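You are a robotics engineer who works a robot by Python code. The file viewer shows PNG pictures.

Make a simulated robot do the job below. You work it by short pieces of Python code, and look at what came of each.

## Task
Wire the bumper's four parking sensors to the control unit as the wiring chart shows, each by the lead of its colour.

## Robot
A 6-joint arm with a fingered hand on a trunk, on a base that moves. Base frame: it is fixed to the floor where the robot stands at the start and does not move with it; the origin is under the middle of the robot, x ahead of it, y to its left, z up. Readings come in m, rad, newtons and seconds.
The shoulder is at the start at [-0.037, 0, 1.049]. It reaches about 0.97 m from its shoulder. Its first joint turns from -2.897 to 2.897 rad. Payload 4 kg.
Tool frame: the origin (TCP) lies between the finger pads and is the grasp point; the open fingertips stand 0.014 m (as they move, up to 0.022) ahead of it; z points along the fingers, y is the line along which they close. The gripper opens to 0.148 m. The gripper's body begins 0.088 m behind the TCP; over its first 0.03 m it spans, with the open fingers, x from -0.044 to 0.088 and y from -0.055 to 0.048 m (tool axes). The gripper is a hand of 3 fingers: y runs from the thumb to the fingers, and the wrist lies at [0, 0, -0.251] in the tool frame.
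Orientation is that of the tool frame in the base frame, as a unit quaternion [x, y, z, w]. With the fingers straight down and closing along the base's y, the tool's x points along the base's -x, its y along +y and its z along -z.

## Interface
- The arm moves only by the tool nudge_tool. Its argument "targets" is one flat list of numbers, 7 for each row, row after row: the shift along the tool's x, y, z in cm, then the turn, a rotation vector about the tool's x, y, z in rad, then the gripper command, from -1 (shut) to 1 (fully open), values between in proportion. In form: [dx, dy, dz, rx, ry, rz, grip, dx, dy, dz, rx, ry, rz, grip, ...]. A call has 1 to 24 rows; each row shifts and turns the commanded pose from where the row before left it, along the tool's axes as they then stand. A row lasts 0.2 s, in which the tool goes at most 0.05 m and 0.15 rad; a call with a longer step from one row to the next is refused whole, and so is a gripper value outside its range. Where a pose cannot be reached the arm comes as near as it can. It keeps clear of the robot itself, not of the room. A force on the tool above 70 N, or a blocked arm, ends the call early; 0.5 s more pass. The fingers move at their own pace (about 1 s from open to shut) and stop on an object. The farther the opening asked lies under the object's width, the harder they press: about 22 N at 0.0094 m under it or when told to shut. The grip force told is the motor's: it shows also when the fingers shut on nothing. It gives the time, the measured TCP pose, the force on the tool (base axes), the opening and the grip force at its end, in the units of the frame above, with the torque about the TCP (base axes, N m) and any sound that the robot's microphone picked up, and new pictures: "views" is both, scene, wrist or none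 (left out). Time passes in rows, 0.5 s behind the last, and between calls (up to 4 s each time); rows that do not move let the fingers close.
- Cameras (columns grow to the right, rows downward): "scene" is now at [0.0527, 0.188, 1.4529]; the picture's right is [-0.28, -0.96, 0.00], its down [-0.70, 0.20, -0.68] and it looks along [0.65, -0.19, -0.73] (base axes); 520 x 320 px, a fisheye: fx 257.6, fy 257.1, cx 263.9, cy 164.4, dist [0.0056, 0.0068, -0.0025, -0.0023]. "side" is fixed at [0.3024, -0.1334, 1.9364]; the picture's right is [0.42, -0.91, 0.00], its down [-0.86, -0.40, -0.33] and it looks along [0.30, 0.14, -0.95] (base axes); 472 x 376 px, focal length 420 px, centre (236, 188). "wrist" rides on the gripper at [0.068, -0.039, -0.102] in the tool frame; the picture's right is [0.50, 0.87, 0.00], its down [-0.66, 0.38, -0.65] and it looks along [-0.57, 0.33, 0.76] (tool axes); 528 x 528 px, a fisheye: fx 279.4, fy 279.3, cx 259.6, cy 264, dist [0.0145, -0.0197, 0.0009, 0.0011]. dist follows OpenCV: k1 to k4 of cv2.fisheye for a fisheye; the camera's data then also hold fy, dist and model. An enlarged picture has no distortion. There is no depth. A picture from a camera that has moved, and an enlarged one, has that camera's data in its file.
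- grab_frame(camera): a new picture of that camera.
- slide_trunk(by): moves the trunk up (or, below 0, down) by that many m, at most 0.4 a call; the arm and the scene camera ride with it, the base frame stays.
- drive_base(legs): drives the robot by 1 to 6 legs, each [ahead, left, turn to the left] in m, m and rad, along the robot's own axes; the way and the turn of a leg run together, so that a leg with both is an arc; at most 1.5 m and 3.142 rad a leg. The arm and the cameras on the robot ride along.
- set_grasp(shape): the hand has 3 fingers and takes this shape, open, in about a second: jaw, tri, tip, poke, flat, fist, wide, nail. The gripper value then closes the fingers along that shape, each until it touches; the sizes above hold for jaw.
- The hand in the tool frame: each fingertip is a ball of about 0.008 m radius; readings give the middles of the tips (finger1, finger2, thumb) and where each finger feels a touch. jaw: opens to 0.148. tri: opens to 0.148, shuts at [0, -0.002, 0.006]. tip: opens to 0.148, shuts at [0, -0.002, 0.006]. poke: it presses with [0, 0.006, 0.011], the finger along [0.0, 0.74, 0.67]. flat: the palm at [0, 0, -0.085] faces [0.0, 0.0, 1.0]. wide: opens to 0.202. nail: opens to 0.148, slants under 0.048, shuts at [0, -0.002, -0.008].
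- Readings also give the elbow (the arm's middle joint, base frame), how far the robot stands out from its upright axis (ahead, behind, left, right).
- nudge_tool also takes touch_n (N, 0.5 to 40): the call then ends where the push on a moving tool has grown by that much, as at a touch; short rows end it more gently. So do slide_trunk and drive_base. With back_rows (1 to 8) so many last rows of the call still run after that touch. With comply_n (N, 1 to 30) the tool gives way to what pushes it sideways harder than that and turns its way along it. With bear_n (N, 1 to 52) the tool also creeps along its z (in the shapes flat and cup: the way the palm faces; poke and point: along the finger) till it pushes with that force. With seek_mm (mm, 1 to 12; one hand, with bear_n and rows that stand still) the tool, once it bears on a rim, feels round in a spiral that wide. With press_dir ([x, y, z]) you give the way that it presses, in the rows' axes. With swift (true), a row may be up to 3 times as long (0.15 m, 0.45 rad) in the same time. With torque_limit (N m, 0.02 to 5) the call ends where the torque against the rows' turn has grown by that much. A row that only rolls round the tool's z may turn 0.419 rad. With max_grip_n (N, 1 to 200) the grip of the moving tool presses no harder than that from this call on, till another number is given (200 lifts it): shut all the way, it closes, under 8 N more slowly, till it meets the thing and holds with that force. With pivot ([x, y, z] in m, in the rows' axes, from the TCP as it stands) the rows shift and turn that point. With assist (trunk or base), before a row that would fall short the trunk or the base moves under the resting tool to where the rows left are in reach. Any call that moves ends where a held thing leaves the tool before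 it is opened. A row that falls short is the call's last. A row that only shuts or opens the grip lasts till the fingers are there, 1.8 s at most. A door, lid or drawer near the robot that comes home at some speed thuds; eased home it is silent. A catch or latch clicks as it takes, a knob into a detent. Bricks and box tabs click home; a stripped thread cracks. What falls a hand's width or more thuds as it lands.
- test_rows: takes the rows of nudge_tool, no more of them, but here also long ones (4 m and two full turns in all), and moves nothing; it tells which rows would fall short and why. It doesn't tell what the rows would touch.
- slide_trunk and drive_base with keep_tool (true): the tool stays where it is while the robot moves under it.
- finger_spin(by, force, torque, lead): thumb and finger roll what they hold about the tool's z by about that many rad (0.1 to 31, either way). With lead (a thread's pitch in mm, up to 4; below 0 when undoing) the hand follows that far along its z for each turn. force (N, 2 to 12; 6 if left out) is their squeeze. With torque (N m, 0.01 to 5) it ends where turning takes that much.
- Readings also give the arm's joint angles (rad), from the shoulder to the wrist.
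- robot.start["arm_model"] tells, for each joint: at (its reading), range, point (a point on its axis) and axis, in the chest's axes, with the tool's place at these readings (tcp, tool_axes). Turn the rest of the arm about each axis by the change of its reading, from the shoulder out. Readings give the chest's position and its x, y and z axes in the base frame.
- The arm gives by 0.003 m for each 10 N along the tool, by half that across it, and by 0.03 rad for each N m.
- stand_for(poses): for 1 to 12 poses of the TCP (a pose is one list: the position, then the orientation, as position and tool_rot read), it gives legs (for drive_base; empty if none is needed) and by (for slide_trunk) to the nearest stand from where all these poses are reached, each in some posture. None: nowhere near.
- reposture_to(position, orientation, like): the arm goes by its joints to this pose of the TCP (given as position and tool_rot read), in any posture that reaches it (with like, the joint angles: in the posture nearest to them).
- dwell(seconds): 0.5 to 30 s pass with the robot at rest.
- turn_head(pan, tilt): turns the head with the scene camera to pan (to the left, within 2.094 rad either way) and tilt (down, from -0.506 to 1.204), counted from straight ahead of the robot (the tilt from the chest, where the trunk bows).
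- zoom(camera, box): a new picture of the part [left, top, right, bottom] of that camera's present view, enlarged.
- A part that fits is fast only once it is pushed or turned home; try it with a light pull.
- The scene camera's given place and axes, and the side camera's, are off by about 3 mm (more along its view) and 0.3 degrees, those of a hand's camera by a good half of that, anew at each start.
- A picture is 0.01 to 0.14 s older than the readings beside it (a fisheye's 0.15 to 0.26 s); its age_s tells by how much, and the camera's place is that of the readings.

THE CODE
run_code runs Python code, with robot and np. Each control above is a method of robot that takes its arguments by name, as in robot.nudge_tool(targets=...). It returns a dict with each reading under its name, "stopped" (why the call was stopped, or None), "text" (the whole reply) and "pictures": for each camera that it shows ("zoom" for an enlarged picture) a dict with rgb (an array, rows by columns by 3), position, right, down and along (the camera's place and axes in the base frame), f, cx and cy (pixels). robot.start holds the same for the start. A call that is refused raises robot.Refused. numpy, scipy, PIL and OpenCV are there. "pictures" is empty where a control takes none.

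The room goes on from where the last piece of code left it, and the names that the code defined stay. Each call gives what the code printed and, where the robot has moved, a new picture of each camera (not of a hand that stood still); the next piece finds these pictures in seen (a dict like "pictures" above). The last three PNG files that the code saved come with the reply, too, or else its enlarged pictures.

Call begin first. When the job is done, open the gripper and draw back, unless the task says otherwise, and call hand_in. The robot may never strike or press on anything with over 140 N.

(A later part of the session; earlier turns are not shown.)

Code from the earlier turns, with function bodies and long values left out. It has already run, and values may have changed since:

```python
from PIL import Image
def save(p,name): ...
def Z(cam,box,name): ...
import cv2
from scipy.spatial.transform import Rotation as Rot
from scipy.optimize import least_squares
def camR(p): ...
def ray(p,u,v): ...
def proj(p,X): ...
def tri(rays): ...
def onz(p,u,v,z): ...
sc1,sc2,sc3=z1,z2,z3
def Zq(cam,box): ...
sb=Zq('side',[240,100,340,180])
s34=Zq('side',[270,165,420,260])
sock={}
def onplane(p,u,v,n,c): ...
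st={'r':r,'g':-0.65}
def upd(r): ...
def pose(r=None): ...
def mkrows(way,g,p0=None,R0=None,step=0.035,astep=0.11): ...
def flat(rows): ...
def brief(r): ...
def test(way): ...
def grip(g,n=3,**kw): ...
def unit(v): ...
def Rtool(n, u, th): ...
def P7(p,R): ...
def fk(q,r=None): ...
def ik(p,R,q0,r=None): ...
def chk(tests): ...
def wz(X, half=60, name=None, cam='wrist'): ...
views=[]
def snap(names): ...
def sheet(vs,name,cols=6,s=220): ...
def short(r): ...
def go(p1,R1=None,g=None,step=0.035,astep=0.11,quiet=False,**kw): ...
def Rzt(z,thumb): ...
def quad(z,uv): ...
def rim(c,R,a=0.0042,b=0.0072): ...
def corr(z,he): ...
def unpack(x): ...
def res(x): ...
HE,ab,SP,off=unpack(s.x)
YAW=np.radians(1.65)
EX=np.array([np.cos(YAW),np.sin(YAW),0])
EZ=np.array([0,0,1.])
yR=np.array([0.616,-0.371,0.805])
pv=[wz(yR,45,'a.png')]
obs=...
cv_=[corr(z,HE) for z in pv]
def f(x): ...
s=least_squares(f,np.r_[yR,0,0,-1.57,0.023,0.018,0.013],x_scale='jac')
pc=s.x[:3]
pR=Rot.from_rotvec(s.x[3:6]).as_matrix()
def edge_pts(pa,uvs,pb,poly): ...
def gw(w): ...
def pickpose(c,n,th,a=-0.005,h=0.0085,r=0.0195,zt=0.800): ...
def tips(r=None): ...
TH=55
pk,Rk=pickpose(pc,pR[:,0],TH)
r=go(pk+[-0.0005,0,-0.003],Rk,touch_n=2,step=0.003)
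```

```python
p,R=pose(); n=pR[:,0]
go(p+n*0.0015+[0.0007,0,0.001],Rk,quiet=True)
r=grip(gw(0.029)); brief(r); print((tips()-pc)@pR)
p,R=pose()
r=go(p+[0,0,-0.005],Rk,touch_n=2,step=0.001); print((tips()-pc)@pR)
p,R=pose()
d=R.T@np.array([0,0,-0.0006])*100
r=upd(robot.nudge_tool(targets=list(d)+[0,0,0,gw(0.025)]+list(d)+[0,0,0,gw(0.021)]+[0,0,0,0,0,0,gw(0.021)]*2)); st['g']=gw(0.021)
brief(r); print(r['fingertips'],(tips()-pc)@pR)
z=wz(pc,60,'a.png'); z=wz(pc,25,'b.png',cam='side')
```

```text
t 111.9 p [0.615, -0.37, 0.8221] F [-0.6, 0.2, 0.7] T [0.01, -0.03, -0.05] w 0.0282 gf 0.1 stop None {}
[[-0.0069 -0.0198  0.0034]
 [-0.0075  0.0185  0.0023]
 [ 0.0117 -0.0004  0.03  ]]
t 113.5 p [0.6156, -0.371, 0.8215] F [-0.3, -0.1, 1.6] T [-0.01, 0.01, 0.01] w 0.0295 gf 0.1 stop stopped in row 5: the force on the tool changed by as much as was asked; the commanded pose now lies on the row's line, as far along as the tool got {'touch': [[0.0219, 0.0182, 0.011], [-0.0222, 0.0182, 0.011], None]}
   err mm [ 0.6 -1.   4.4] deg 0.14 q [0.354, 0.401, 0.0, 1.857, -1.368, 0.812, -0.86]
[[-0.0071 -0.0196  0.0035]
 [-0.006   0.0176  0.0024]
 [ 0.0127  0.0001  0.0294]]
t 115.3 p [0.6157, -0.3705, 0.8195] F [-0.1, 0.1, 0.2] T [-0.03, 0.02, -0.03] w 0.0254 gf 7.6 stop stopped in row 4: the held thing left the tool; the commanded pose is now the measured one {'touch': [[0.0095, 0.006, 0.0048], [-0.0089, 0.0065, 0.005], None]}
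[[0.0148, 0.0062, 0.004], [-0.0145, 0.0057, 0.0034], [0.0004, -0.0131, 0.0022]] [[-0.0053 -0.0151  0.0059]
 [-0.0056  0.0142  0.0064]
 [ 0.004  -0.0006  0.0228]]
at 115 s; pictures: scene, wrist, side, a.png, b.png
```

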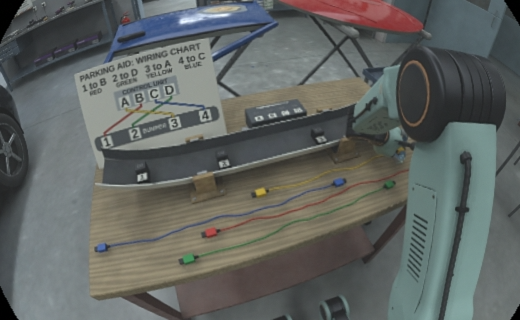

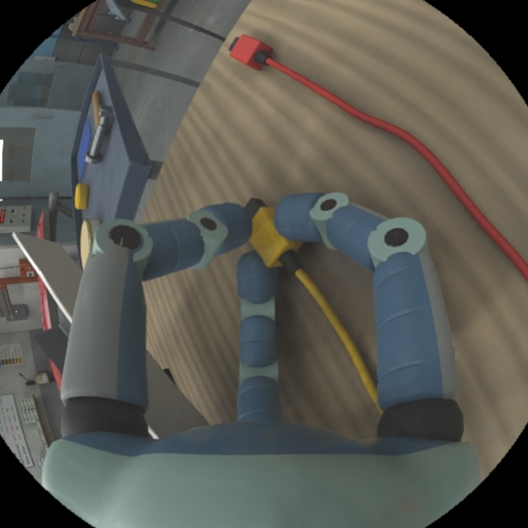

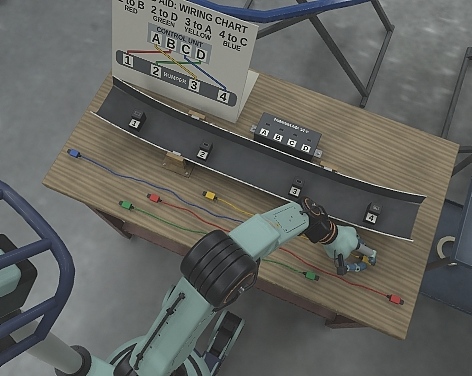

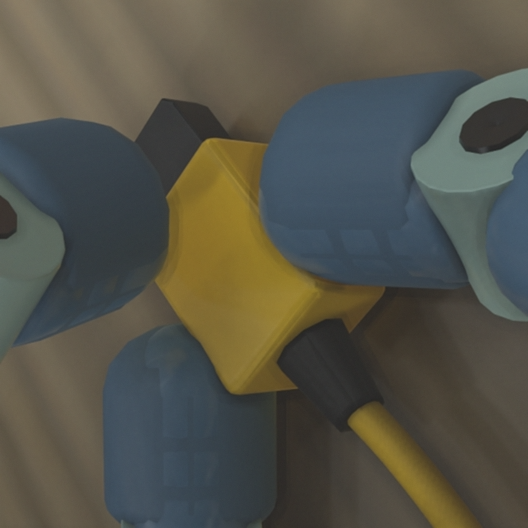

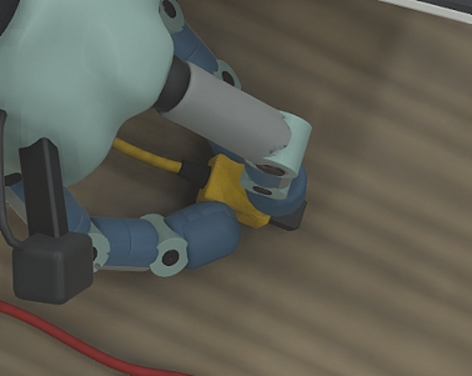

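```python
print(r['text'])
DIM=np.array([0.0232,0.0175,0.012])
KP={'%s%s%s'%(a,b,c):np.array([{'f':1,'r':-1}[a],{'l':1,'r':-1}[b],{'t':1,'b':-1}[c]])*DIM/2 for a in 'fr' for b in 'lr' for c in 'tb'}
KP.update({'n%s%s'%(b,c):np.array([0.0227,{'l':1,'r':-1}[b]*0.0052,{'t':1,'b':-1}[c]*0.0031]) for b in 'lr' for c in 'tb'})
KP['boot']=np.array([-0.0223,0,0]); KP['tip']=np.array([0.0227,0,0])
def fitplug(obs,c0,R0,w=1e-3):
    def f(x):
        R=Rot.from_rotvec(x[3:]).as_matrix()@R0; o=[]
        for z,ob in obs:
            y=corr(z,HE) if z['cam']=='wrist' else z
            for k,uv in ob.items(): o+=list(proj(y,x[:3]+R@KP[k])-uv)
        return np.r_[o,(x[:3]-c0)/w]
    s=least_squares(f,np.r_[c0,0,0,0],x_scale='jac')
    return s.x[:3],Rot.from_rotvec(s.x[3:]).as_matrix()@R0,np.round(s.fun,1)
EDG=[('flt','frt'),('flb','frb'),('rlt','rrt'),('rlb','rrb'),('flt','rlt'),('frt','rrt'),('flb','rlb'),('frb','rrb'),('flt','flb'),('frt','frb'),('rlt','rlb'),('rrt','rrb'),('nlt','nrt'),('nlb','nrb'),('nlt','nlb'),('nrt','nrb'),('boot','tip')]
def overlay(z,c,R,name,sk=None,scale=1):
    y=corr(z,HE) if z['cam']=='wrist' else z
    im=cv2.resize(np.ascontiguousarray(z['rgb']),None,fx=scale,fy=scale,interpolation=cv2.INTER_CUBIC)
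    def ln(A,B,col): cv2.line(im,tuple(int(round(t*16*scale)) for t in proj(y,A)),tuple(int(round(t*16*scale)) for t in proj(y,B)),col,1,cv2.LINE_AA,4)
    if c is not None:
        for a,b in EDG: ln(c+R@KP[a],c+R@KP[b],(255,0,255))
    if sk is not None:
        Q=rim(sock[sk],Rot.from_euler('z',YAW).as_matrix(),*ab)
        for i in range(4): ln(Q[i-1],Q[i],(0,255,255))
    Image.fromarray(im).save(name)
z=wz(pc,50)
z60=wz(pc,60)
c1,R1,e=fitplug([(z60,dict(frt=(207,137),rlt=(230,396),rrt=(318,283),nrt=(164,98),nrb=(206,104),boot=(366,416)))],pc,pR)
print(c1-pc,Rot.from_matrix(pR.T@R1).as_rotvec(degrees=True),e); print((tips()-c1)@R1)
overlay(z60,c1,R1,'a.png')
```

```text
t: 115.3
position: [0.6157, -0.3705, 0.8195]
tool_rot: [-0.019, 0.887, -0.462, 0.01]
wrist_force: [-0.1, 0.1, 0.2]
mean force: [-0.19, 0.31, -0.01]
wrist_torque: [-0.03, 0.02, -0.03]
width: 0.0254
grasp_force: 7.6
shape: tip
fingertips: [[0.0148, 0.0062, 0.004], [-0.0145, 0.0057, 0.0034], [0.0004, -0.0131, 0.0022]]
touch: [[0.0095, 0.006, 0.0048], [-0.0089, 0.0065, 0.005], -]
joint angles: [0.354, 0.405, 0.0, 1.855, -1.37, 0.812, -0.859]
elbow: [0.3843, -0.0655, 1.2098]
joints allow a turn about the tool's z of: [3.84, -2.094]
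trunk travel left (down, up): [-0.08, 0.236]
robot x, y, heading: [0.171, 0.0024, 0.0]
stands out: [0.501, 0.317, 0.353, 0.389]
chest position: [0.1146, 0.0005, 0.9345]
chest axes: [[0.9745, -0.0016, -0.2243], [0.0017, 1.0, 0.0], [0.2243, -0.0004, 0.9745]]
head pan, tilt: [-0.302, 0.85]
stopped in row 4: the held thing left the tool; the commanded pose is now the measured one
[ 0.0002 -0.0006  0.0016] [-1.5984  0.721   0.7505] [ 0.4 -2.5  2.   0.8 -0.4  0.9  1.6  0.9 -1.9  0.4 -1.5 -0.4  0.2 -0.6  1.6]
[[-0.0061 -0.0154  0.0038]
 [-0.006   0.0139  0.0051]
 [ 0.0031 -0.0014  0.0211]]
at 115 s; pictures: a.png
```

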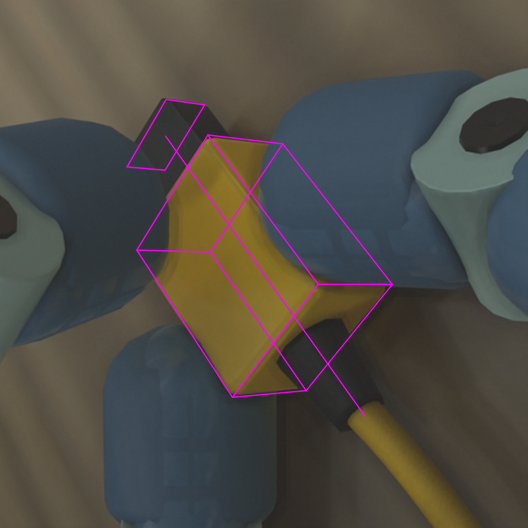

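```python
def tinfo(r=None):
    r=r or st['r']; print('w',r['width'],'gf',r['grasp_force'],'tips',r['fingertips'],'touch',r.get('touch'))
p,R=pose()
go(p+[0,0,0.003],Rk,g=gw(0.032),quiet=True); r=grip(gw(0.032)); tinfo()
r=grip(gw(0.0215)); tinfo(); print((tips()-pc)@pR)
z=wz(pc,60,'a.png')
```

```text
w 0.032 gf 0.2 tips [[0.0215, 0.013, 0.0066], [-0.0208, 0.0125, 0.0061], [-0.0001, -0.024, 0.0067]] touch None
w 0.0211 gf 0.0 tips [[0.0171, 0.0099, 0.0064], [-0.0167, 0.0101, 0.0069], [0.0, -0.0188, 0.0064]] touch None
[[-0.0068 -0.0161  0.0048]
 [-0.0066  0.0177  0.004 ]
 [ 0.0092  0.0013  0.0284]]
at 118 s; pictures: scene, wrist, side, a.png
```

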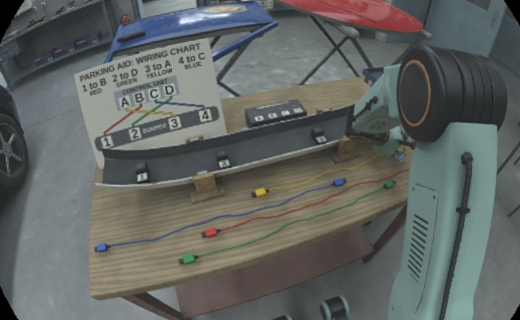

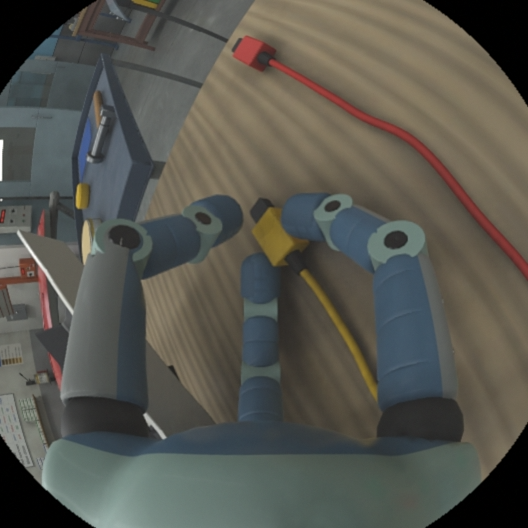

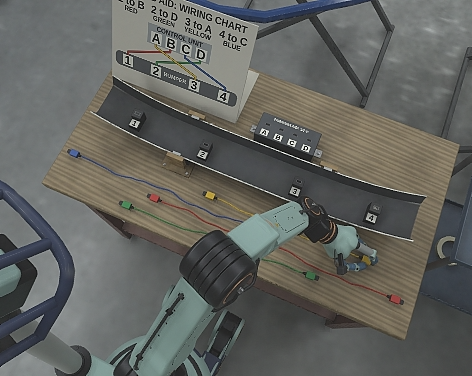

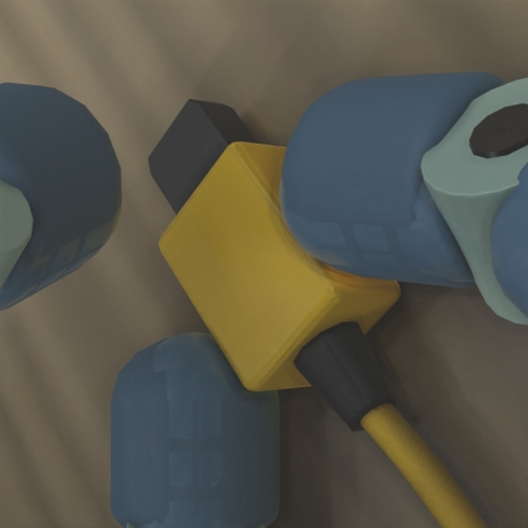

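```python
p,R=pose()
r=go(p+[-0.0005,-0.0008,-0.006],Rk,touch_n=3,step=0.001); tinfo(); print((tips()-pc)@pR)
p,R=pose()
d=R.T@np.array([0,0,-0.0008])*100
r=upd(robot.nudge_tool(targets=list(d)+[0,0,0,-1]+list(d)+[0,0,0,-1]+[0,0,0,0,0,0,-1]*3,max_grip_n=12)); st['g']=-1
brief(r); tinfo(); print((tips()-pc)@pR)
z=wz(pc,60,'a.png')
```

```text
t 119.9 p [0.6157, -0.371, 0.8193] F [-0.4, -0.2, 1.5] T [-0.01, 0.01, 0.03] w 0.0225 gf 0.1 stop stopped in row 7: the force on the tool changed by as much as was asked; the commanded pose now lies on the row's line, as far along as the tool got {'touch': [[0.0162, 0.0131, 0.0086], [-0.0152, 0.0134, 0.0084], None]}
   err mm [-0.8 -1.1  2.5] deg 0.14 q [0.353, 0.405, 0.0, 1.855, -1.372, 0.813, -0.857]
w 0.0225 gf 0.1 tips [[0.0151, 0.0092, 0.0055], [-0.0168, 0.0086, 0.0057], [0.0, -0.0188, 0.0064]] touch [[0.0162, 0.0131, 0.0086], [-0.0152, 0.0134, 0.0084], None]
[[-0.0052 -0.0155  0.0024]
 [-0.0048  0.0164  0.0025]
 [ 0.0111 -0.0001  0.0249]]
t 122.0 p [0.6163, -0.3707, 0.8165] F [0.3, 0.3, 1.6] T [-0.02, 0.01, 0.0] w 0.0109 gf 12.2 stop None {'touch': [[0.0091, 0.0055, 0.0057], [-0.0089, 0.0076, 0.0041], [-0.0004, 0.0012, 0.0053]]}
w 0.0109 gf 12.2 tips [[0.0143, 0.0059, 0.0035], [-0.0139, 0.0058, 0.0048], [0.0004, -0.0025, 0.0031]] touch [[0.0091, 0.0055, 0.0057], [-0.0089, 0.0076, 0.0041], [-0.0004, 0.0012, 0.0053]]
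[[-0.0053 -0.0141  0.0034]
 [-0.0042  0.0141  0.0025]
 [-0.001  -0.0001  0.0105]]
at 122 s; pictures: scene, wrist, side, a.png
```

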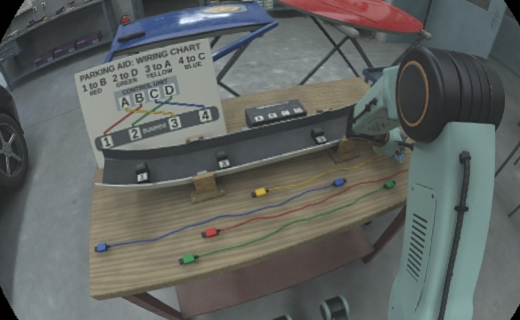

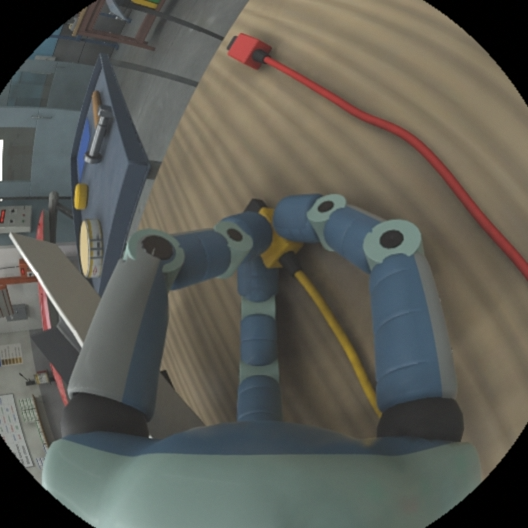

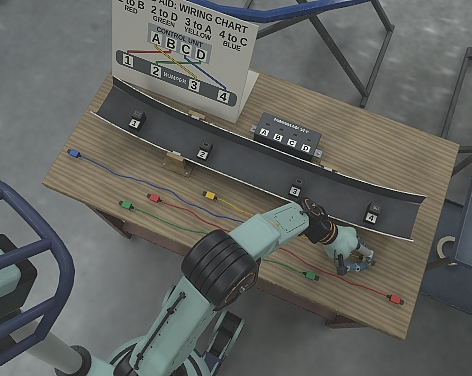

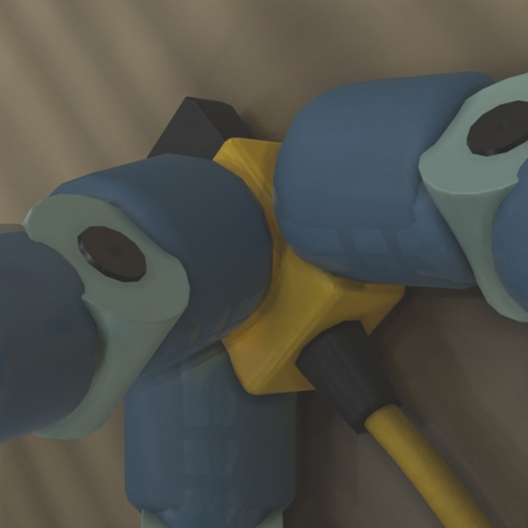

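```python
p,R=pose()
r=go(p+[0,0,0.015],Rk,step=0.003); tinfo()
z=wz(pc+[0,0,0.015],60,'a.png'); z2=wz(pc,25,'b.png',cam='side')
```

```text
t 123.7 p [0.6165, -0.3702, 0.8332] F [0.5, -0.8, -1.0] T [0.02, -0.02, -0.02] w 0.0104 gf 12.2 stop None {'touch': [[0.0097, 0.0069, 0.006], [-0.0087, 0.0064, 0.0051], [-0.0001, 0.0018, 0.0061]]}
   err mm [0.2 0.5 1.7] deg 0.28 q [0.356, 0.382, 0.0, 1.848, -1.339, 0.822, -0.897]
w 0.0104 gf 12.2 tips [[0.0143, 0.0073, 0.0047], [-0.0146, 0.0074, 0.0053], [0.0004, -0.0025, 0.0031]] touch [[0.0097, 0.0069, 0.006], [-0.0087, 0.0064, 0.0051], [-0.0001, 0.0018, 0.0061]]
at 124 s; pictures: scene, wrist, side, a.png, b.png
```

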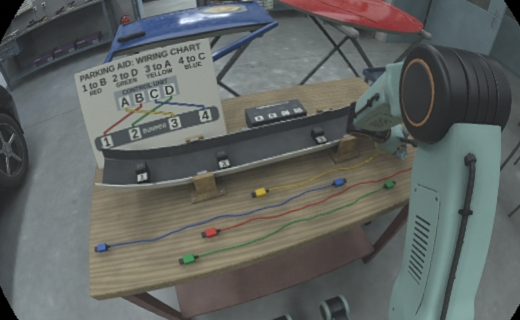

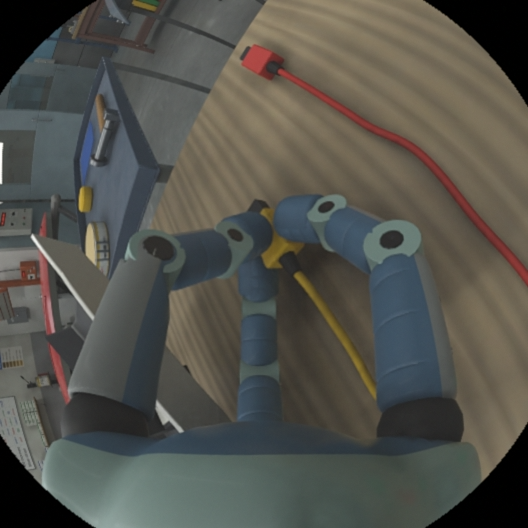

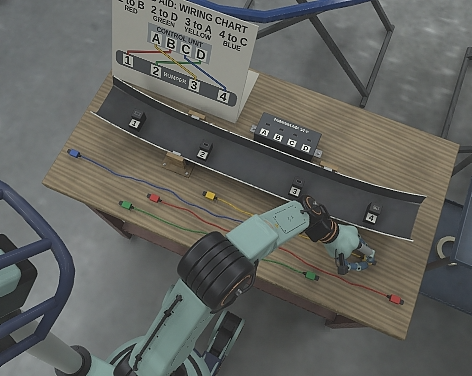

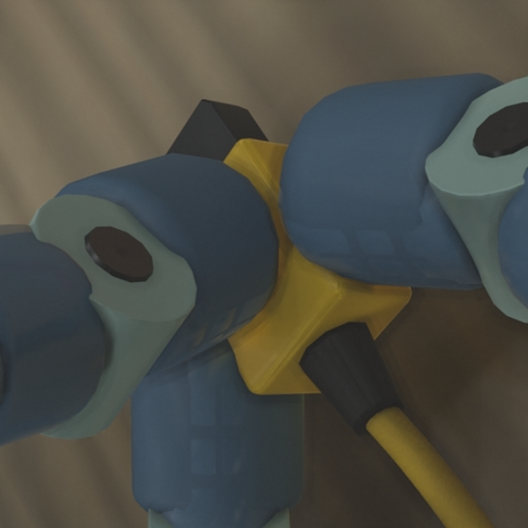

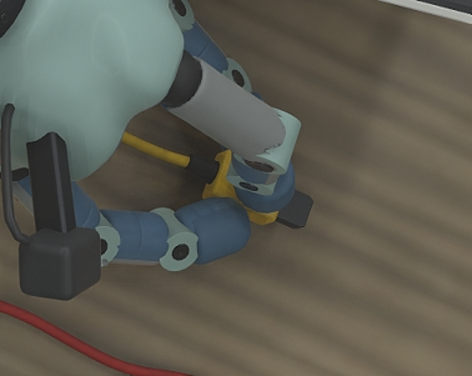

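```python
def inhand(c,R,z):
    return z['tR'].T@(c-z['tp']), z['tR'].T@R
def inworld(h,r=None):
    p,R=pose(r); return p+R@h[0],R@h[1]
c1,R1,e=fitplug([(z,dict(frt=(242,138),rlt=(250,395),rrt=(338,281),rrb=(414,289),nrt=(204,99),nrb=(247,106),boot=(383,420)))],pc+[0,0,0.015],pR); print(e)
H=inhand(c1,R1,z); print(H)
def Rplug(sgn=1):  # wanted plug orientation at a socket: nose down, top face to the robot
    x=-EZ; zz=-EX; return np.array([x,np.cross(zz,x),zz]).T
def insertpose(n,H,gap):
    R=Rplug()@H[1].T; c=sock[n]+EZ*(gap+0.0227); return c-R@H[0],R
pi,Ri=insertpose('3',H,0.03); print(pi)
p,R=pose()
go(p+[-0.01,0.03,0.08],Rk,step=0.02,quiet=True); tinfo()
go([0.65,-0.2,0.96],Ri,step=0.02,astep=0.09); tinfo()
go(pi,Ri,step=0.02); tinfo()
c,Rp=inworld(H)
z=wz(c-[0,0,0.02],70); overlay(z,c,Rp,'a.png',sk='3')
z2=wz(c-[0,0,0.02],22,cam='scene'); overlay(z2,c,Rp,'b.png',sk='3')
z3=wz(c-[0,0,0.02],32,cam='side'); overlay(z3,c,Rp,'c.png',sk='3')
```

```text
[-1.  -3.7  1.7 -0.4 -0.3  2.6  2.3  0.5  1.6  0.9 -2.2  1.6 -2.4 -1.4 -1.5  1.  -0.6]
(array([0.0018, 0.0079, 0.0106]), array([[ 0.0031, -0.9998, -0.0193],
       [-0.4827,  0.0154, -0.8757],
       [ 0.8758,  0.0121, -0.4825]]))
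[ 0.717  -0.1275  0.912 ]
w 0.0103 gf 12.1 tips [[0.0143, 0.0073, 0.0047], [-0.0146, 0.0074, 0.0053], [0.0003, -0.0035, 0.0035]] touch [[0.0085, 0.0073, 0.0053], [-0.0095, 0.0063, 0.005], [-0.0003, 0.002, 0.0071]]
t 130.3 p [0.6476, -0.2022, 0.9594] F [0.1, 0.6, -0.3] T [0.02, -0.01, -0.02] w 0.0106 gf 11.8 stop None {'touch': [[0.0084, 0.0063, 0.0054], [-0.0089, 0.0067, 0.0052], [0.0005, 0.0025, 0.007]]}
   err mm [-2.4 -2.2 -0.6] deg 0.52 q [0.569, -0.016, 0.0, 1.82, 0.545, 0.778, -0.869]
w 0.0106 gf 11.8 tips [[0.0143, 0.0073, 0.0047], [-0.0146, 0.0074, 0.0053], [-0.0001, -0.0045, 0.0042]] touch [[0.0084, 0.0063, 0.0054], [-0.0089, 0.0067, 0.0052], [0.0005, 0.0025, 0.007]]
t 132.0 p [0.7161, -0.1276, 0.9123] F [0.6, -0.7, -0.5] T [0.0, -0.05, -0.02] w 0.0107 gf 11.2 stop None {'touch': [[0.0089, 0.0067, 0.0048], [-0.0085, 0.007, 0.0035], [-0.0009, 0.002, 0.0073]]}
   err mm [-0.8795 -0.1356  0.2655] deg 0.5 q [0.312, 0.096, 0.0, 1.78, 0.386, 0.595, -0.578]
w 0.0107 gf 11.2 tips [[0.0143, 0.0073, 0.0047], [-0.0143, 0.0072, 0.0043], [-0.0001, -0.0045, 0.0042]] touch [[0.0089, 0.0067, 0.0048], [-0.0085, 0.007, 0.0035], [-0.0009, 0.002, 0.0073]]
at 132 s; pictures: scene, wrist, side, a.png, b.png, c.png
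```

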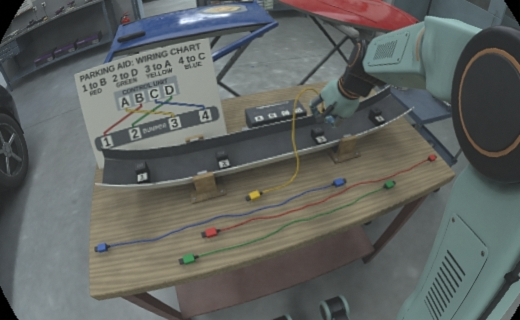

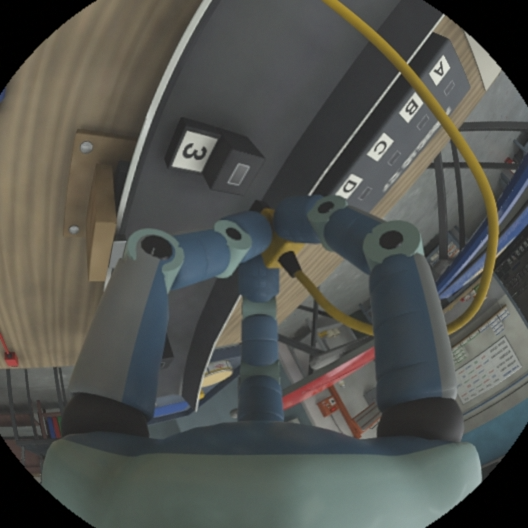

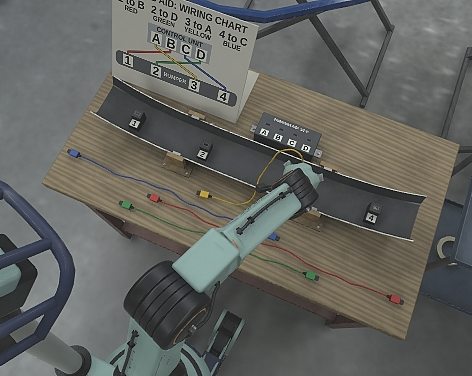

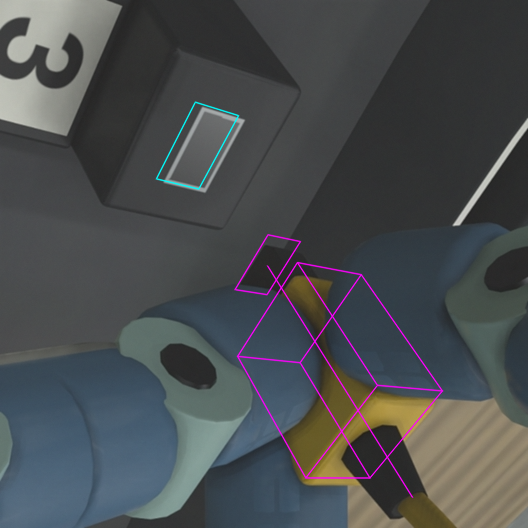

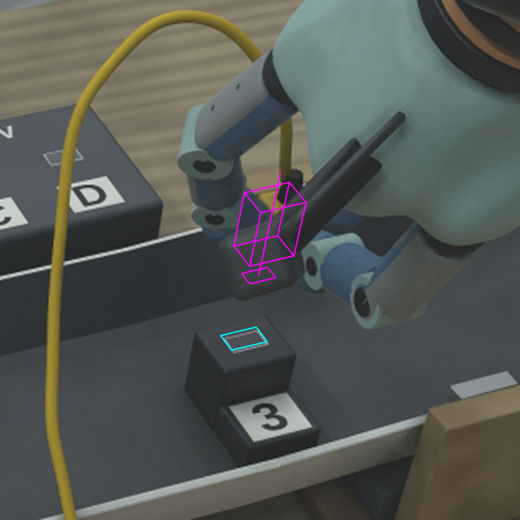

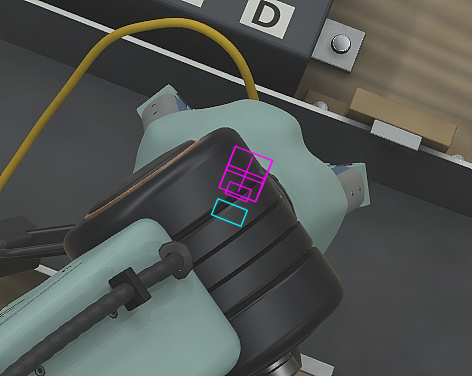

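```python
def hz(name=None,box=(225,178,315,285)):
    rr=robot.zoom(camera='wrist',box=list(box)); z=dict(rr['pictures']['zoom']); z['tp'],z['tR']=pose(); z['cam']='wrist'
    if name: big(z,name)
    return z
def big(z,name,gam=0.65):
    im=(255*(np.asarray(z['rgb'])/255.)**gam).astype(np.uint8)
    Image.fromarray(cv2.resize(im,None,fx=2,fy=2,interpolation=cv2.INTER_CUBIC)).save(name)
z=hz('a.png')
```

```text
at 132 s; pictures: a.png
```

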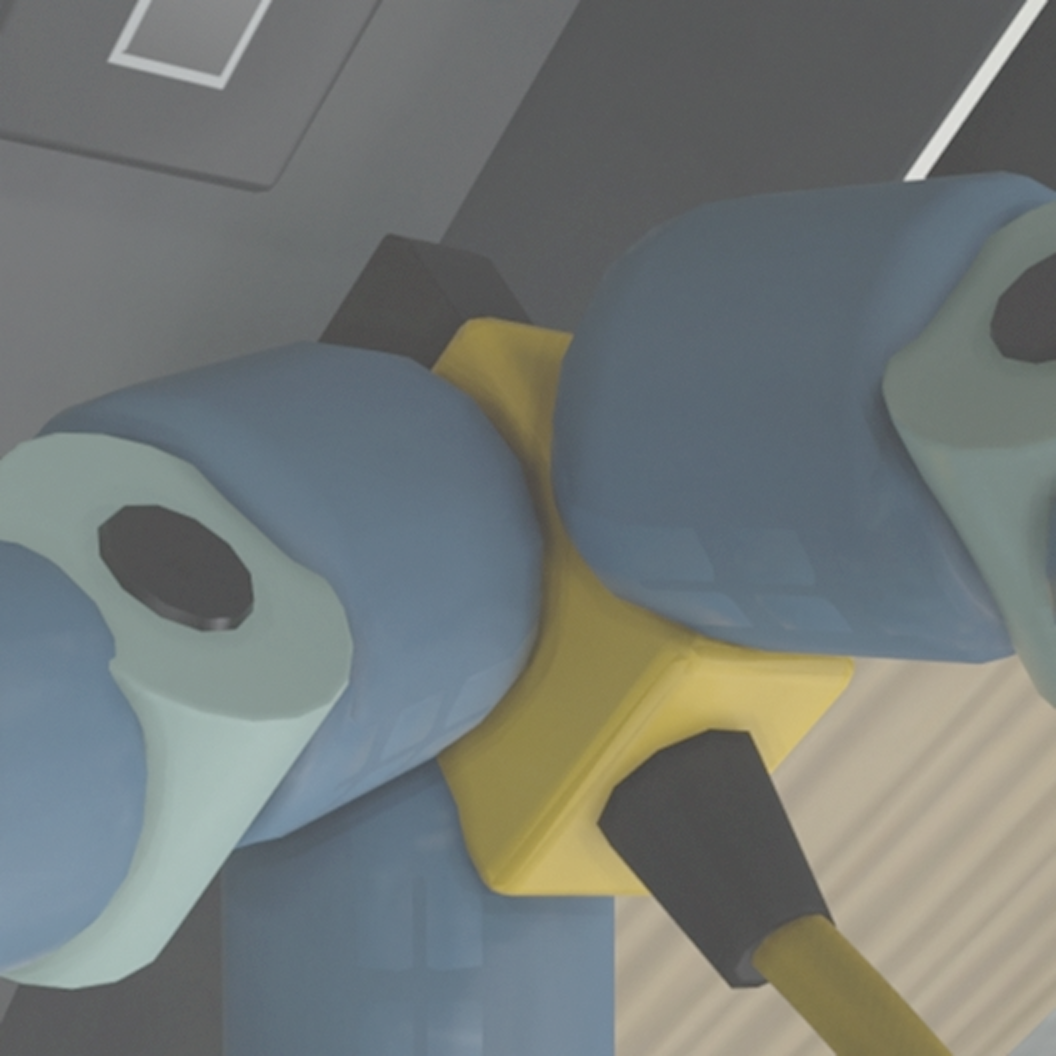

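```python
def half(d): return {k:(v[0]/2,v[1]/2) for k,v in d.items()}
def refit(z,d,H):
    c0=z['tp']+z['tR']@H[0]; R0=z['tR']@H[1]
    c1,R1,e=fitplug([(z,half(d))],c0,R0); H2=inhand(c1,R1,z)
    print('res',e,'\nH',H2[0],'tip',H2[0]+H2[1]@KP['tip'],'drot',Rot.from_matrix(H[1].T@H2[1]).as_rotvec(degrees=True),'theta',np.degrees(np.arcsin(H2[1][2,0])))
    return H2
H=refit(z,dict(frt=(472,315),rlt=(497,897),rrt=(693,645),rrb=(858,658),nrt=(388,233),nrb=(488,254),boot=(783,950)),H)
print([H[1].T@(np.array(t)-H[0]) for t in st['r']['touch']])
pi,Ri=insertpose('3',H,0.006)
go(pi,Ri,step=0.006); tinfo()
c,Rp=inworld(H); print('tip-sock',(c+Rp@KP['tip']-sock['3'])*1000)
z=hz(); overlay(z,c,Rp,'a.png',sk='3',scale=2)
```

```text
res [ 0.2 -1.3 -0.8 -0.8 -2.4  0.6  3.3  1.1  2.5  1.3 -3.5 -0.5  0.5 -0.4  1.4 -2.  -0.2] 
H [-0.0002  0.0089  0.0115] tip [-0.0001 -0.002   0.0314] drot [-0.0341  0.095   0.1138] theta 61.23762854782568
[array([-0.0048, -0.0092,  0.005 ]), array([-0.0061,  0.0082,  0.0057]), array([-0.0004,  0.0006,  0.0081])]
t 133.4 p [0.7159, -0.1239, 0.8881] F [-0.7, -0.1, 0.5] T [-0.02, 0.0, -0.03] w 0.0107 gf 11.8 stop None {'touch': [[0.0082, 0.0071, 0.0046], [-0.0093, 0.0064, 0.0045], [0.0001, 0.0019, 0.007]]}
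   err mm [ 0.3019  1.6013 -0.2123] deg 0.61 q [0.297, 0.117, 0.0, 1.827, 0.396, 0.522, -0.574]
w 0.0107 gf 11.8 tips [[0.0143, 0.0073, 0.0047], [-0.0143, 0.0072, 0.0043], [-0.0001, -0.0045, 0.0042]] touch [[0.0082, 0.0071, 0.0046], [-0.0093, 0.0064, 0.0045], [0.0001, 0.0019, 0.007]]
tip-sock [0.368  1.3844 5.8201]
at 133 s; pictures: scene, wrist, side, a.png
```

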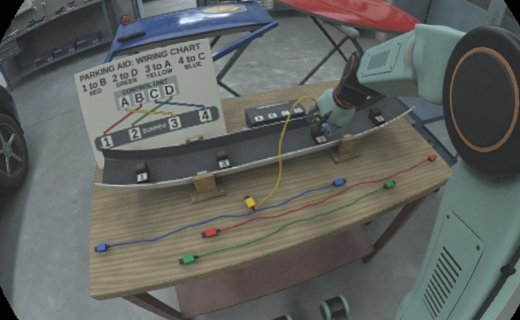

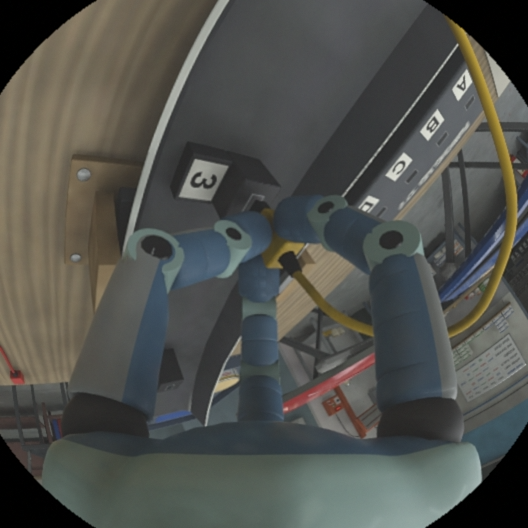

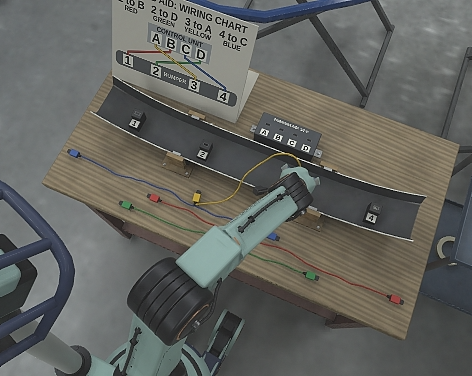

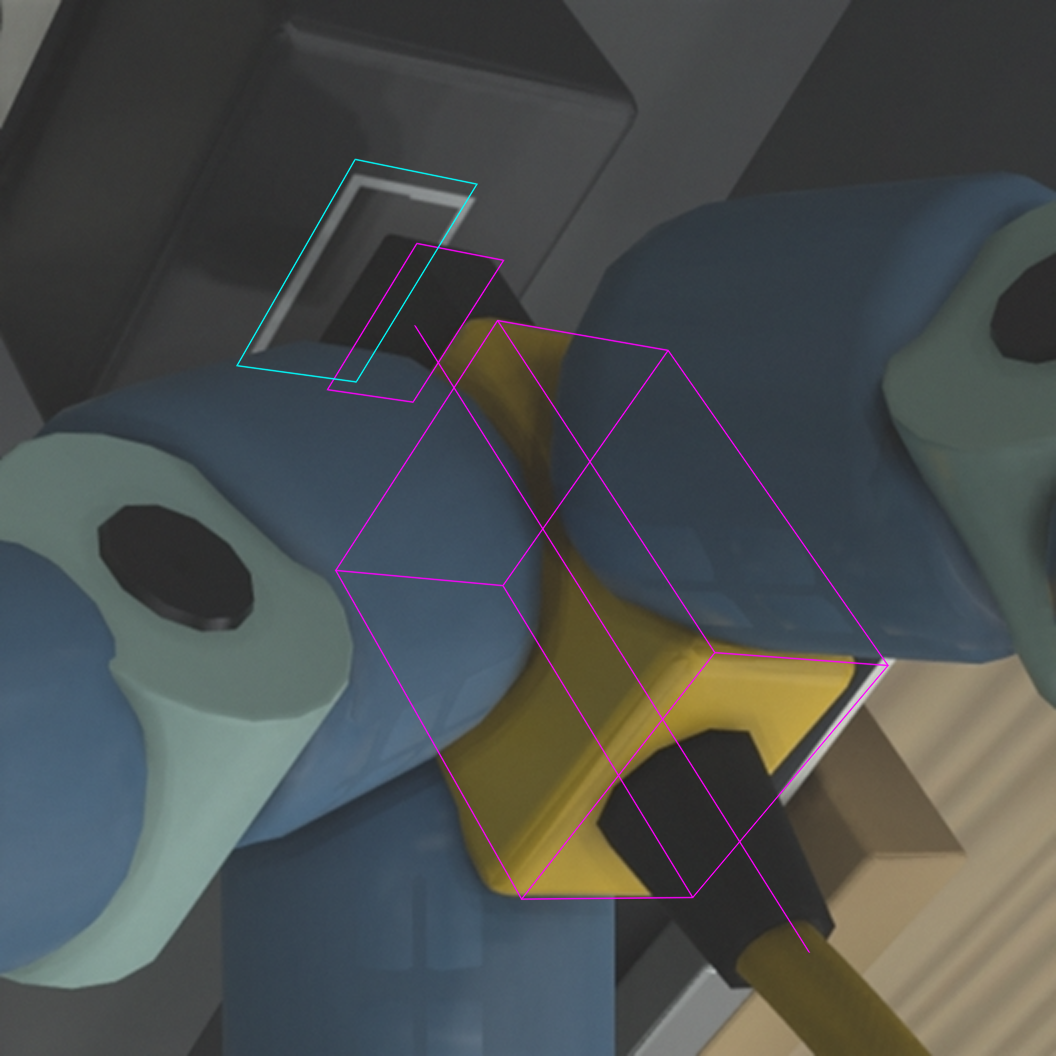

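```python
def camtool(z): return z['tR'].T@(np.array(z['position'])-z['tp']), z['tR'].T@camR(z)
CT=[camtool(v) for v in views]
print(np.mean([c[0] for c in CT],0),np.std([c[0] for c in CT],0), Rot.from_matrix([c[1] for c in CT]).mean().as_matrix().T)
print('now',camtool(z)[0],z['tp'])
for i in range(3):
    r=upd(robot.dwell(seconds=0.6)); zz=hz(); print(r['position'],r['tool_rot'],camtool(zz)[0],zz['position'])
rr=robot.zoom(camera='wrist',box=[225,178,315,285]); print(rr.keys())
```

```text
[ 0.0673 -0.039  -0.1022] [0.0008 0.0011 0.0006] [[ 0.5001  0.866   0.    ]
 [-0.6553  0.3785 -0.6537]
 [-0.5661  0.3269  0.7568]]
now [ 0.0673 -0.0393 -0.1024] [ 0.7159 -0.1239  0.8881]
[0.7159, -0.1241, 0.8881] [0.685, 0.685, 0.175, 0.178] [ 0.0674 -0.0393 -0.1024] [ 0.6321 -0.0563  0.9585]
[0.7159, -0.1241, 0.8881] [0.685, 0.685, 0.175, 0.178] [ 0.0674 -0.0393 -0.1024] [ 0.6321 -0.0563  0.9585]
[0.7159, -0.1241, 0.8881] [0.685, 0.685, 0.175, 0.178] [ 0.0674 -0.0393 -0.1024] [ 0.6321 -0.0563  0.9585]
dict_keys(['stopped', 'text', '4.75 times; it has an f, cx and cy of its own', 'pictures'])
at 135 s; pictures: scene, wrist, side, 261_zoom.png, 263_zoom.png, 264_zoom.png
```

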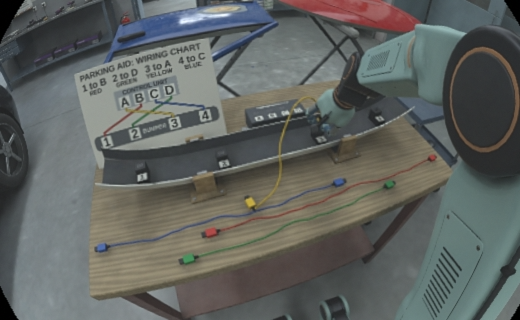

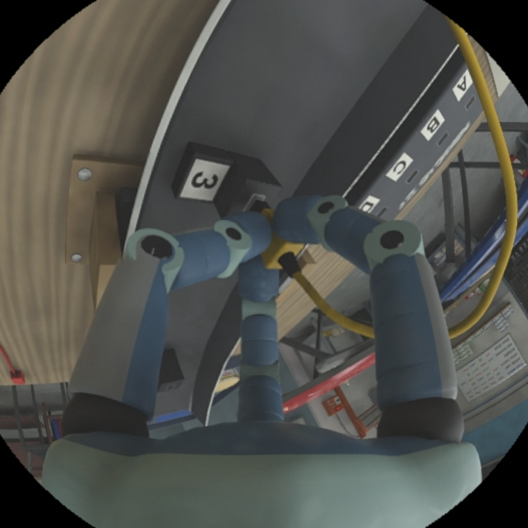

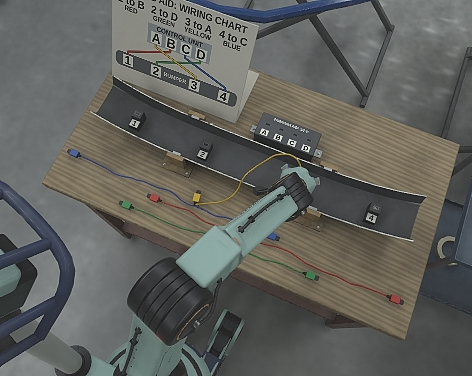

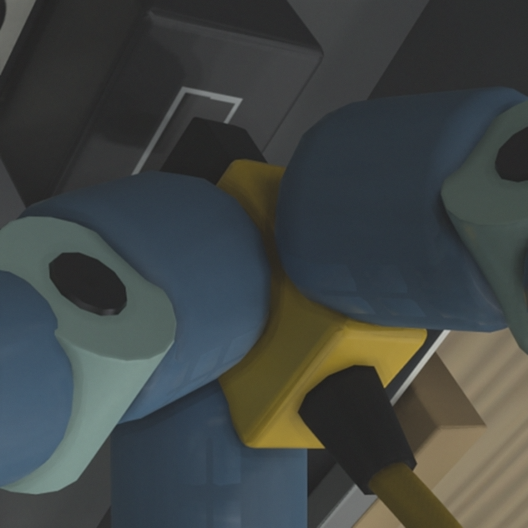

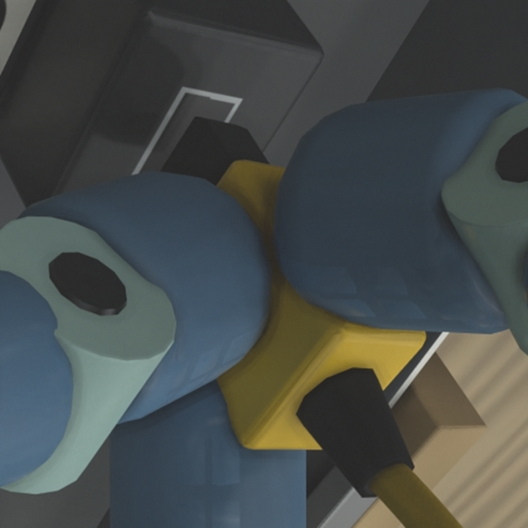

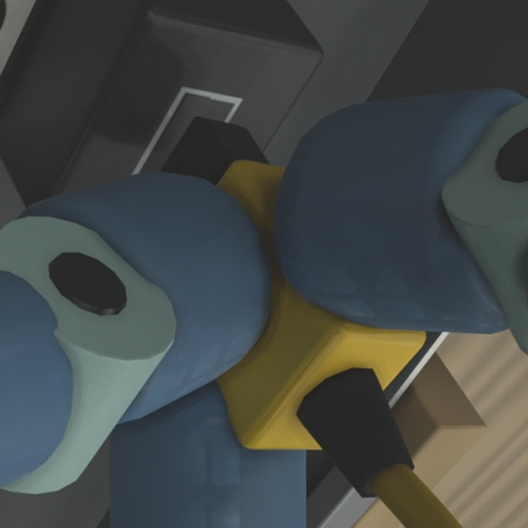

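```python
Cp=np.mean([c[0] for c in CT],0)+HE[:3]; CR=Rot.from_rotvec(HE[3:]).as_matrix()@Rot.from_matrix([c[1] for c in CT]).mean().as_matrix()
def tcam(z):
    y=dict(z); y['position']=Cp; y['right'],y['down'],y['along']=CR.T; y['cam']='tool'; return y
def refit(z,d,H,sc=2):
    y=tcam(z); c0=H[0].copy(); c0[0]=0
    c1,R1,e=fitplug([(y,{k:(v[0]/sc,v[1]/sc) for k,v in d.items()})],c0,H[1],w=np.array([2e-4,3e-3,3e-3])); H2=(c1,R1)
    print('res',e,'\nH',H2[0],'tip',H2[0]+H2[1]@KP['tip'],'drot',Rot.from_matrix(H[1].T@H2[1]).as_rotvec(degrees=True),'theta',np.degrees(np.arcsin(H2[1][2,0])))
    if st['r'].get('touch'): print('touch in plug',[None if t is None else (R1.T@(np.array(t)-c1)*1000).round(1) for t in st['r']['touch']])
    return H2
RS=Rot.from_euler('z',YAW).as_matrix()
def sockfit(z,n,d,sc=2):
    # d: rim corner index -> pixel ; 0:(+x,+y) 1:(+x,-y) 2:(-x,-y) 3:(-x,+y); returns socket centre in world as seen from the read pose
    y=tcam(z)
    def f(x):
        Q=(rim(x,RS,*ab)-z['tp'])@z['tR']
        return np.r_[np.concatenate([proj(y,Q[k])-np.array(v)/sc for k,v in d.items()]),(x-sock[n])/0.0007]
    s=least_squares(f,sock[n],x_scale='jac'); print('sock shift',((s.x-sock[n])*1000).round(2),s.fun.round(1)); return s.x
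def ov(z,H,name,sk=None,gam=0.65):
    y=tcam(z); im=(255*(np.asarray(z['rgb'])/255.)**gam).astype(np.uint8); im=cv2.resize(im,None,fx=2,fy=2,interpolation=cv2.INTER_CUBIC)
    def ln(A,B,col): cv2.line(im,tuple(int(round(t*32)) for t in proj(y,A)),tuple(int(round(t*32)) for t in proj(y,B)),col,1,cv2.LINE_AA,4)
    if H is not None:
        for a,b in EDG: ln(H[0]+H[1]@KP[a],H[0]+H[1]@KP[b],(255,0,255))
    if sk is not None:
        Q=(rim(sock[sk] if isinstance(sk,str) else sk,RS,*ab)-z['tp'])@z['tR']
        for i in range(4): ln(Q[i-1],Q[i],(0,255,255))
    Image.fromarray(im).save(name)
z=hz()
H=refit(z,dict(frt=(466,319),rlt=(490,901),rrt=(686,651),rrb=(852,663),nrt=(388,236),nrb=(486,257),boot=(772,955)),H)
sx=sockfit(z,'3',{3:(364,174),0:(486,197)})
c,Rp=inworld(H); d=c+Rp@KP['tip']-sx; print('tip-sock',d*1000, Rot.from_matrix(Rp@Rplug().T).as_rotvec(degrees=True))
ov(z,H,'a.png',sx)
```

```text
res [ 1.1 -1.5 -0.9 -0.9 -3.2  0.3  3.1  1.3  1.6  1.2 -3.  -0.6  1.5 -0.1 -1.4 -0.4 -0.2] 
H [-0.0003  0.0076  0.0109] tip [-0.0002 -0.0031  0.031 ] drot [-0.3317  0.5833 -0.1985] theta 61.81507422494134
touch in plug [array([-5.8, -9.8,  3.8]), array([-6.2,  7.8,  3.9]), array([-1.3, -0.4,  6.1])]
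sock shift [ 0.7  -0.33  0.86] [ 0.  -0.4 -0.2  0.3  1.  -0.5  1.2]
tip-sock [-1.5486  1.4908  4.8411] [ 0.044  -0.714  -0.2363]
at 135 s; pictures: a.png
```

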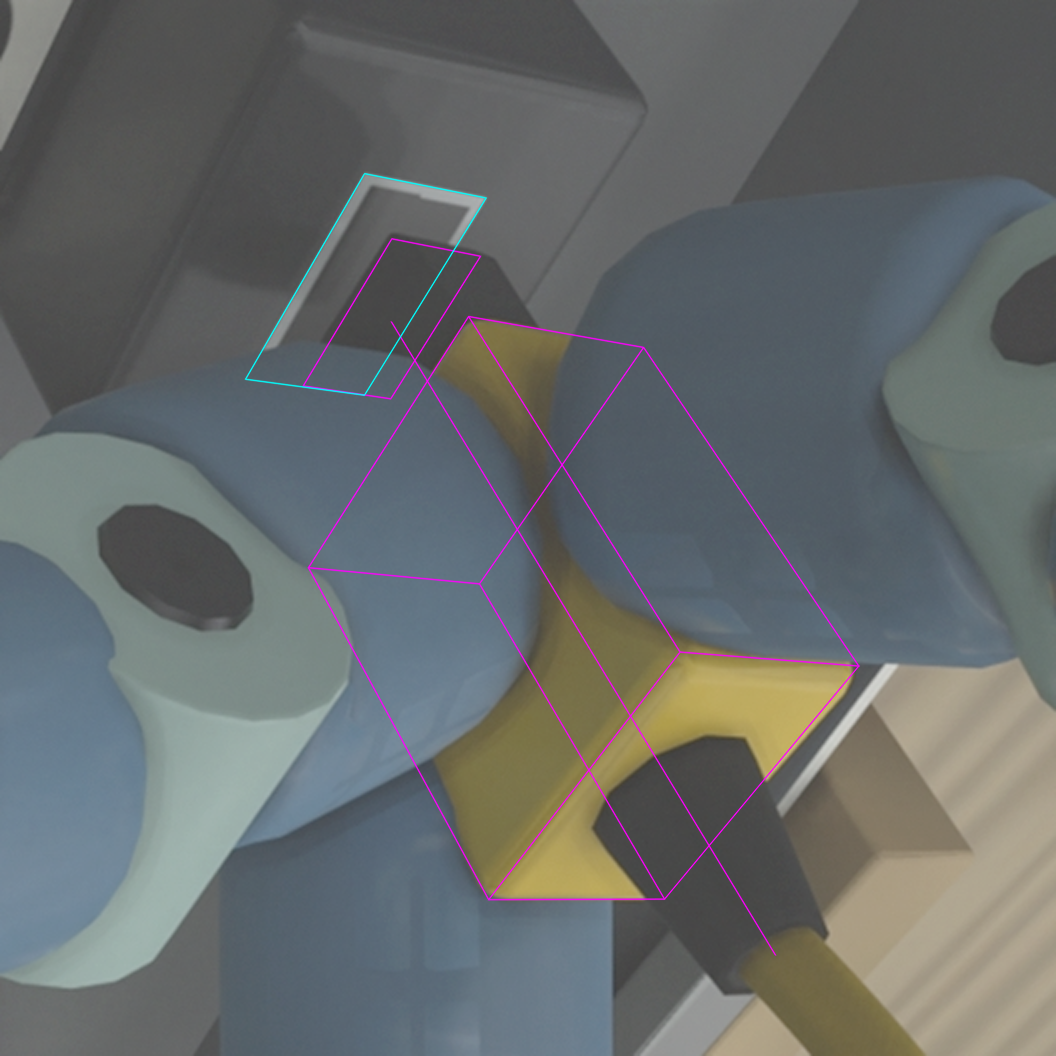

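```python
def rel(d,n=None,rot=(0,0,0),extra=0,**kw):
    p,R=pose(); d=np.array(d,float)
    if n is None: n=max(1,int(np.ceil(np.linalg.norm(d)/0.004)))
    rows=[list(R.T@d/n*100)+list(R.T@np.array(rot)/n)+[st['g']]]*n+[[0,0,0,0,0,0,st['g']]]*extra
    r=upd(robot.nudge_tool(targets=flat(rows),**kw))
    if short(r): print(r['text']); raise RuntimeError('short')
    return r
from scipy.ndimage import map_coordinates
def autosock(z,n,rng=30):
    y=tcam(z); g=cv2.GaussianBlur(cv2.cvtColor(np.asarray(z['rgb']),cv2.COLOR_RGB2GRAY).astype(np.float32),(0,0),0.8)
    def pts(off):
        Q=(rim(sock[n],RS,ab[0]+off,ab[1]+off)-z['tp'])@z['tR']; C=(rim(sock[n],RS,ab[0]-0.0004,ab[1]-0.0004)-z['tp'])@z['tR']
        P=[Q[3]+(Q[0]-Q[3])*t for t in np.linspace(0.1,0.9,20)]+[Q[3]+(Q[2]-Q[3])*t for t in np.linspace(0.08,0.6,20)]
        return np.array([proj(y,X) for X in P])
    P0,P1,P2=pts(-0.00035),pts(0.0005),pts(-0.0012)
    def sc(s):
        v=[map_coordinates(g,[(P+s)[:,1]-0.5,(P+s)[:,0]-0.5],order=1,mode='nearest') for P in (P0,P1,P2)]
        e=np.clip(v[0]-v[1],-10,45)+0.5*np.clip(v[0]-v[2],-10,45); return e[:20].mean()+e[20:].mean()
    best=max((sc(np.array([a,b])),a,b) for a in range(-rng,rng+1,1) for b in range(-rng,rng+1,1))
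    s=np.array(best[1:],float); Q=(rim(sock[n],RS,*ab)-z['tp'])@z['tR']
    return sockfit(z,n,{3:proj(y,Q[3])+s,0:proj(y,Q[0])+s},sc=1)
def gap(n,name='a.png'):
    z=hz(); sx=autosock(z,n); c,Rp=inworld(H); d=c+Rp@KP['tip']-sx
    print('tip-sock',(d*1000).round(2), Rot.from_matrix(Rp@Rplug().T).as_rotvec(degrees=True).round(1)); ov(z,H,name,sx); return d,z
r=rel([0.0015,-0.0015,-0.0035],extra=2); brief(r)
d,z=gap('3')
```

```text
t 136.0 p [0.716, -0.1258, 0.8862] F [-0.5, -0.2, -0.4] T [0.02, -0.01, -0.02] w 0.0113 gf 11.7 stop None {'touch': [[0.0093, 0.0057, 0.0034], [-0.0089, 0.0067, 0.0038], [0.0001, 0.0021, 0.007]]}
sock shift [ 0.46 -0.87  0.99] [ 0.1  0.1 -0.2 -0.4  0.7 -1.2  1.4]
tip-sock [-1.2   0.33  2.81] [ 0.  -0.7 -0.2]
at 136 s; pictures: scene, wrist, side, a.png
```

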